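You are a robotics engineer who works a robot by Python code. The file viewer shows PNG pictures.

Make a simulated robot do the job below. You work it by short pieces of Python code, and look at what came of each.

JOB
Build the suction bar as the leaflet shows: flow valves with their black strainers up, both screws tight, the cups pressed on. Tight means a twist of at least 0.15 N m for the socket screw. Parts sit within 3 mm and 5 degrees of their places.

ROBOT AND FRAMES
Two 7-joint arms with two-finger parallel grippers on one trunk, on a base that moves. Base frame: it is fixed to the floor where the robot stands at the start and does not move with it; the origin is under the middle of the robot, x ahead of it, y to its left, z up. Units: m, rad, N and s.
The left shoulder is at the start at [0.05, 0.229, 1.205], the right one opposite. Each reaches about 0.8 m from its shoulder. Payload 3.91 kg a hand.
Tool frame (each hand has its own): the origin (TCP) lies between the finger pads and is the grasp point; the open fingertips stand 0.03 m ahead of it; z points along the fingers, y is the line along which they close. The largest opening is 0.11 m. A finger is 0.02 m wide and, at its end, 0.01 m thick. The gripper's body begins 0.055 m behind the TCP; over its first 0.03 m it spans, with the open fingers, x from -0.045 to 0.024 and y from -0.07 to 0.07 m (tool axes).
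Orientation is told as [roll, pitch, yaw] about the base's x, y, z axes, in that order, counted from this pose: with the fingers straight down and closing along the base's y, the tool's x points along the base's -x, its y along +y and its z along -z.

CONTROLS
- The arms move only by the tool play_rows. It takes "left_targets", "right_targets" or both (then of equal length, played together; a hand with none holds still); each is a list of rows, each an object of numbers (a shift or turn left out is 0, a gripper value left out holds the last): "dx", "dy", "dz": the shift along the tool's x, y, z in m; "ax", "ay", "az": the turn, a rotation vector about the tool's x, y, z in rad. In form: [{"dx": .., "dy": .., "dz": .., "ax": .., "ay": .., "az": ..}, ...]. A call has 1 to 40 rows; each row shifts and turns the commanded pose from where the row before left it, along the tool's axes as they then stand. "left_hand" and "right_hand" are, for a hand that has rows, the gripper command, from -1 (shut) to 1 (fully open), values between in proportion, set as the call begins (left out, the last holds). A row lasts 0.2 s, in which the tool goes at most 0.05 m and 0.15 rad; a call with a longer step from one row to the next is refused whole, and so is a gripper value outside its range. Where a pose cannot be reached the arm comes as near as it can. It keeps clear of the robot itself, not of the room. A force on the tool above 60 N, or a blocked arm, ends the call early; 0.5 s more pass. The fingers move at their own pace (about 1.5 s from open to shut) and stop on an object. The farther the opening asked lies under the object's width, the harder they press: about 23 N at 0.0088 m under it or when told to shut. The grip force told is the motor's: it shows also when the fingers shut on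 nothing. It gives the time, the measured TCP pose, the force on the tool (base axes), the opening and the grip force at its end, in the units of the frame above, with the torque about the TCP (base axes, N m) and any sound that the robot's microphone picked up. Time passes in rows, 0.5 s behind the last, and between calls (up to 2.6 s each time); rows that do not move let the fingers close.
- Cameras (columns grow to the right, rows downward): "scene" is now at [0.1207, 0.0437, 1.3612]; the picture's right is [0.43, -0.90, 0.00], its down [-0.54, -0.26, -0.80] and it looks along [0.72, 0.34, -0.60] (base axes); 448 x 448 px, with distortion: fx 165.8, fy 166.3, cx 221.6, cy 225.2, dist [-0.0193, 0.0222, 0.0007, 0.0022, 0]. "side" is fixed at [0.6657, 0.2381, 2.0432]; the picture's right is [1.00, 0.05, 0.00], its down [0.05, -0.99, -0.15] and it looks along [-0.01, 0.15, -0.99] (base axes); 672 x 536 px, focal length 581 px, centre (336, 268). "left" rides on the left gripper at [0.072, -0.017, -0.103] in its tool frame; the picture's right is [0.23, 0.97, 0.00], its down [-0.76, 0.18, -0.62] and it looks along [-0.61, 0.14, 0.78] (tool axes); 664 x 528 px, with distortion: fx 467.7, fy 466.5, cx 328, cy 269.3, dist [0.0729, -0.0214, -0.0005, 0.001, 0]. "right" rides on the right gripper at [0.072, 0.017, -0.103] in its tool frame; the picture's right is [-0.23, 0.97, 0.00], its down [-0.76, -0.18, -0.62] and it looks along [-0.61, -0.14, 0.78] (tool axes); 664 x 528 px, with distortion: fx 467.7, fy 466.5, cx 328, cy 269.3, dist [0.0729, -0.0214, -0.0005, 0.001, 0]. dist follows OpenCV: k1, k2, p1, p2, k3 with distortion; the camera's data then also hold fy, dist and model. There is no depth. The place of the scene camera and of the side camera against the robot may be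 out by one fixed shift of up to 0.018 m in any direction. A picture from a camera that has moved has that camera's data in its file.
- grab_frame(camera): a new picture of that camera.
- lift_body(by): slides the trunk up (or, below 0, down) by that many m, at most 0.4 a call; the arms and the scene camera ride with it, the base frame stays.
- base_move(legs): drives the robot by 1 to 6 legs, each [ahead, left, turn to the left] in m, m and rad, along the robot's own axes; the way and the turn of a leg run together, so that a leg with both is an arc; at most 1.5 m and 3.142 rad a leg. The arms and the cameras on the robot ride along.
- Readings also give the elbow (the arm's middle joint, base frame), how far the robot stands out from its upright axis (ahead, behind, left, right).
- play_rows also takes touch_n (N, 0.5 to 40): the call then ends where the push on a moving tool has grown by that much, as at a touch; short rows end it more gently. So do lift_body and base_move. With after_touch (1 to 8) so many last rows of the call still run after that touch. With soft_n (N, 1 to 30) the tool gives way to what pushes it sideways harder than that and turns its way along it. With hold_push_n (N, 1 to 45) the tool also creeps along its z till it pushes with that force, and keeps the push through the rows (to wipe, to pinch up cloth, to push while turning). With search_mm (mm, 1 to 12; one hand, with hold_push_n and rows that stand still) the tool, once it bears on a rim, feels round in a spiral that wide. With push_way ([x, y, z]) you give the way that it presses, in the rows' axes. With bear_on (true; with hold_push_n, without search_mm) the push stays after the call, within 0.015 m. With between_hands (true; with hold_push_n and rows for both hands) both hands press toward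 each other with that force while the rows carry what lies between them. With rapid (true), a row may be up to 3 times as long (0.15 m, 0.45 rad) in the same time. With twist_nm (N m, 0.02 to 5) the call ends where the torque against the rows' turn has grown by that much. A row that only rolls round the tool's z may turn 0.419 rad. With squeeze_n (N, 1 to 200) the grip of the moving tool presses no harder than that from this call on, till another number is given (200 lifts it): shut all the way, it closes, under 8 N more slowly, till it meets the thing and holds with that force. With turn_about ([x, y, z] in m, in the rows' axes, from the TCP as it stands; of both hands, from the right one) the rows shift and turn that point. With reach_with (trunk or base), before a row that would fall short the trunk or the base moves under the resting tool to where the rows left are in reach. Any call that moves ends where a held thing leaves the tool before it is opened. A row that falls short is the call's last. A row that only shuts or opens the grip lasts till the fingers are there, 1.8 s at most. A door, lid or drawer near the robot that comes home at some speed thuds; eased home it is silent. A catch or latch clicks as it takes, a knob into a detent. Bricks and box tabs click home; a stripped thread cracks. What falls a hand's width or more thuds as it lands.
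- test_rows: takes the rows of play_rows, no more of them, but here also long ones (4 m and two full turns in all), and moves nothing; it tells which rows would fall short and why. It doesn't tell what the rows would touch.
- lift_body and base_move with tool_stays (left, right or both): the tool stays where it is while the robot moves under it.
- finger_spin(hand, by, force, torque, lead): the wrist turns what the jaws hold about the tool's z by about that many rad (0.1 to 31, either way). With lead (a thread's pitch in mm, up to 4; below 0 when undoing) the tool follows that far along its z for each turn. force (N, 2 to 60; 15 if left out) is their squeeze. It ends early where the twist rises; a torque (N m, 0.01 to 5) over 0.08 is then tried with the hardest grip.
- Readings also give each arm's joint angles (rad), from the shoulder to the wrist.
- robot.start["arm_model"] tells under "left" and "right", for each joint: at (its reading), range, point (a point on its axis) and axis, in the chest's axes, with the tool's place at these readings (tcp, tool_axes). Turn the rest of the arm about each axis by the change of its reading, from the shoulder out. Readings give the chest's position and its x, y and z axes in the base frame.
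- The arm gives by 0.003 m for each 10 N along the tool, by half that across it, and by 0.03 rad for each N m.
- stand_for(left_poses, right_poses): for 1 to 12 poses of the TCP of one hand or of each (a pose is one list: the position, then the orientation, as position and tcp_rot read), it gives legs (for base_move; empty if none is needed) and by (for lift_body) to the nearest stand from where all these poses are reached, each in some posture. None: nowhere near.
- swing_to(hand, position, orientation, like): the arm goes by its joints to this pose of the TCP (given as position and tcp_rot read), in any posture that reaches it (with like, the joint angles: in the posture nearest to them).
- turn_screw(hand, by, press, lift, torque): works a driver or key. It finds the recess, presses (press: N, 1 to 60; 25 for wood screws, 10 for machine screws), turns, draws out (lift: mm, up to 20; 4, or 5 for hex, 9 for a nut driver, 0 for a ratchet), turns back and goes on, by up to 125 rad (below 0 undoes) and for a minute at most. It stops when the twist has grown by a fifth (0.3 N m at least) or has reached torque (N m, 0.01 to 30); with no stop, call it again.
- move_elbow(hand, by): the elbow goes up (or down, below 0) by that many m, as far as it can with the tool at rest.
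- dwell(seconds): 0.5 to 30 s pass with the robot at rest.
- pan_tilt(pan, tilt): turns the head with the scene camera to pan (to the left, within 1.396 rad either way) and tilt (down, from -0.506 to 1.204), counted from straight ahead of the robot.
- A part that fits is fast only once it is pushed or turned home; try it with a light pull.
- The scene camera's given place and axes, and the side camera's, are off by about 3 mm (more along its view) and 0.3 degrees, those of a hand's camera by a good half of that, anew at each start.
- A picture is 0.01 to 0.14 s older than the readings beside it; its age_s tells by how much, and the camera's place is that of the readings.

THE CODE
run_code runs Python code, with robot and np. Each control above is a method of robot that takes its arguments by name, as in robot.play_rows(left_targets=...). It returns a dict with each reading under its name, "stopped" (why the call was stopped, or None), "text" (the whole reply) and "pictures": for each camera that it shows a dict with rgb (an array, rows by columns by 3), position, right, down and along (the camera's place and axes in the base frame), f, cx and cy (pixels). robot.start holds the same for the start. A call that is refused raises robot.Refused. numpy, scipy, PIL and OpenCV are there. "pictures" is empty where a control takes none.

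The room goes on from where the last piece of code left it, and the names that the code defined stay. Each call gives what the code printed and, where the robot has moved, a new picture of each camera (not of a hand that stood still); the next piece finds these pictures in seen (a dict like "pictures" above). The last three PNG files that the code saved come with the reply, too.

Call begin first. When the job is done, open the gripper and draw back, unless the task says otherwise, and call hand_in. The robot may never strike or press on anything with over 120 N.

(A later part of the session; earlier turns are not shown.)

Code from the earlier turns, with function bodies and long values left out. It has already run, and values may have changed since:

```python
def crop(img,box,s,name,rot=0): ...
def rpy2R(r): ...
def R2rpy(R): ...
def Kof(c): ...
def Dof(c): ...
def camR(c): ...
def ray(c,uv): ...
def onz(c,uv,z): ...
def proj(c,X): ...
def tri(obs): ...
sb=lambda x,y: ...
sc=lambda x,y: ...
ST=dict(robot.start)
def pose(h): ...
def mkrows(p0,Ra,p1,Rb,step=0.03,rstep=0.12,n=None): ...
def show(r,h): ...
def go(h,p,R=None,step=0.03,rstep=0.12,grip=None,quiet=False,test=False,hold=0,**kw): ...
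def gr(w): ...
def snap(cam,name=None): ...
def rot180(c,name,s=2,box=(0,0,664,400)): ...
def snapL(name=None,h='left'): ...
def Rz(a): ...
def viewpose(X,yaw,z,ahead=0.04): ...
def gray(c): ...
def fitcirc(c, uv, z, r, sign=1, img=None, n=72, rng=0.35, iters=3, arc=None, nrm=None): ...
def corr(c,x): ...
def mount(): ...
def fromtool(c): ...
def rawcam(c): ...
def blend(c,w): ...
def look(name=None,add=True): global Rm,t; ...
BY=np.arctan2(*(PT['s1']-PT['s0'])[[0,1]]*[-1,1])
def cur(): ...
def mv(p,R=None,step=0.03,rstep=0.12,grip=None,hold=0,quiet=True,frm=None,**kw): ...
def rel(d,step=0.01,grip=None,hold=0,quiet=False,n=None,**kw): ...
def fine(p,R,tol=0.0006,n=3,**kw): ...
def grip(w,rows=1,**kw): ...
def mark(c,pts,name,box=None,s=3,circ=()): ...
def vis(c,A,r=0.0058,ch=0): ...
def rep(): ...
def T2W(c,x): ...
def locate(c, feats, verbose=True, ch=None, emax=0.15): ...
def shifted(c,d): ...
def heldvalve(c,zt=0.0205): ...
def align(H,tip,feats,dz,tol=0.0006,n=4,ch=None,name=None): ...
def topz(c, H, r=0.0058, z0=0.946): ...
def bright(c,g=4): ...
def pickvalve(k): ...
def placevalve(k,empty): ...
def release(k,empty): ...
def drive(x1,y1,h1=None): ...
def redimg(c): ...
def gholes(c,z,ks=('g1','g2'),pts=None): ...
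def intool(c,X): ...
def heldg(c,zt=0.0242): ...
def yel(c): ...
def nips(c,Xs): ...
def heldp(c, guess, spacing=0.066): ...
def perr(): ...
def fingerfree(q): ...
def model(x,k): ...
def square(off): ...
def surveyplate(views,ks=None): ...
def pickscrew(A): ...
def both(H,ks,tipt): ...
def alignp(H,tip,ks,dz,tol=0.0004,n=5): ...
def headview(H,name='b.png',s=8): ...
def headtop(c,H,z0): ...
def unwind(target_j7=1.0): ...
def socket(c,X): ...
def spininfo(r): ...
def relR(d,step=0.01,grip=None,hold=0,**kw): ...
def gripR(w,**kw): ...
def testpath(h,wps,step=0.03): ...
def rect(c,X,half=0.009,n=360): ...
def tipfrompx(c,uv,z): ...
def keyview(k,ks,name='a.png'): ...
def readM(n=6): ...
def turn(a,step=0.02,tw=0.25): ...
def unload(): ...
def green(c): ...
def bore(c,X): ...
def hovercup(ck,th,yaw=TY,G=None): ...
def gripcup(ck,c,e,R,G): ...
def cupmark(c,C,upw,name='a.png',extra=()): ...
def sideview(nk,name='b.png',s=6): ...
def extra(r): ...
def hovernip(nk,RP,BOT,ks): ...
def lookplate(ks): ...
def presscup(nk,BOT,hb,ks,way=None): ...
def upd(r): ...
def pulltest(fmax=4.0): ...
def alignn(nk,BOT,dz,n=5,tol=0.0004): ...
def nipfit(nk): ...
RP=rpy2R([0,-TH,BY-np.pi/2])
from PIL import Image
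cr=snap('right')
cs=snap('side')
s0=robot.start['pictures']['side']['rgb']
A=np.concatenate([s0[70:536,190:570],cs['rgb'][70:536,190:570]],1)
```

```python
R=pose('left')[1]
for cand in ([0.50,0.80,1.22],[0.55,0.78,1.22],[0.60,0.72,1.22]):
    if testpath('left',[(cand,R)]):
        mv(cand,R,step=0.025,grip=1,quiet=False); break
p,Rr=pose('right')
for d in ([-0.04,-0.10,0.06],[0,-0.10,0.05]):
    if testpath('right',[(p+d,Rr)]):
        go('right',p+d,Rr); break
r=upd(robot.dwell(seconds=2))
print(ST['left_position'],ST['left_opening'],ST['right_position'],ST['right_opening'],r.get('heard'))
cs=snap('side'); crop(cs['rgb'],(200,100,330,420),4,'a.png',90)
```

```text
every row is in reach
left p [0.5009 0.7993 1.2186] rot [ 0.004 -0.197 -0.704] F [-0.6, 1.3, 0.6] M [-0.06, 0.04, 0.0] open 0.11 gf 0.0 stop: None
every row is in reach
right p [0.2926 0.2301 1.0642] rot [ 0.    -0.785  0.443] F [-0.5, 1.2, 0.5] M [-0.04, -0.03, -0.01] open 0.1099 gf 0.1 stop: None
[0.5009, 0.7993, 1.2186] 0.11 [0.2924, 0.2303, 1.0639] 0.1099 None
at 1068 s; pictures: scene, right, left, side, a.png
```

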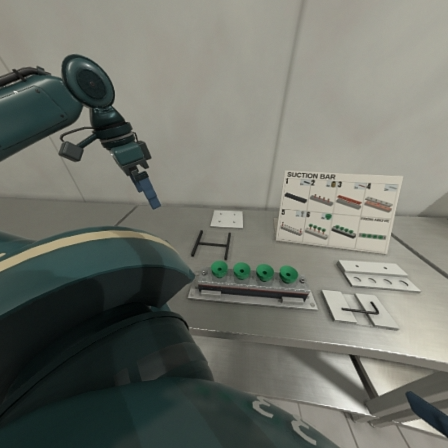

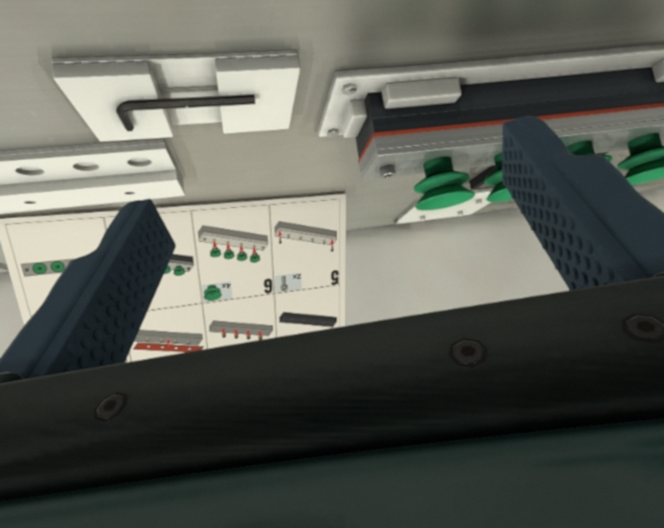

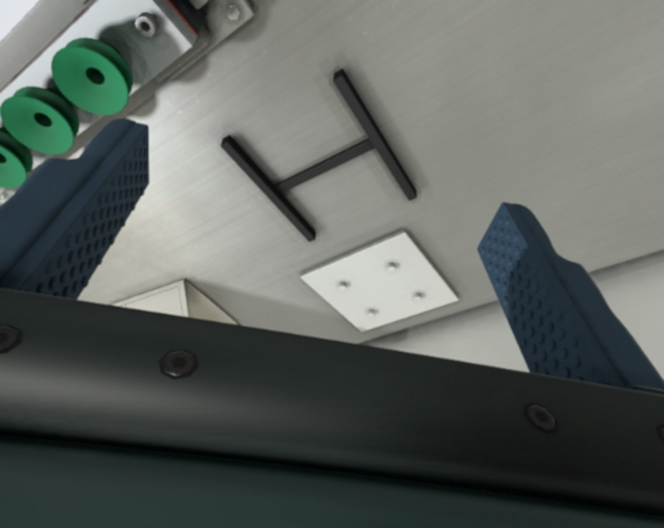

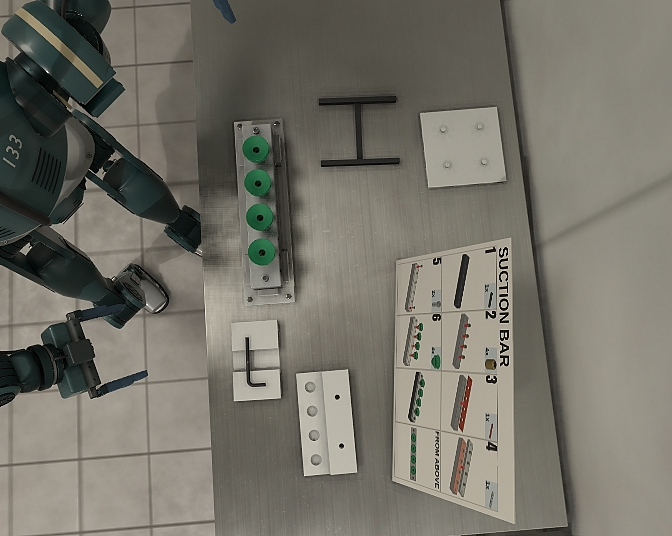

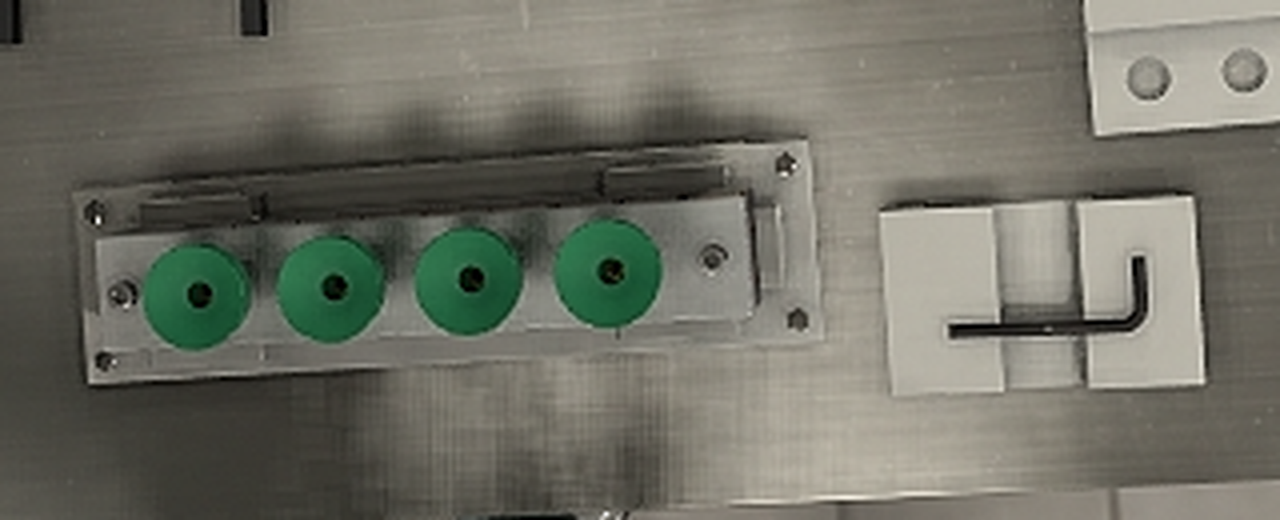

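Request:
hand_in()

```text
Handed in.
```

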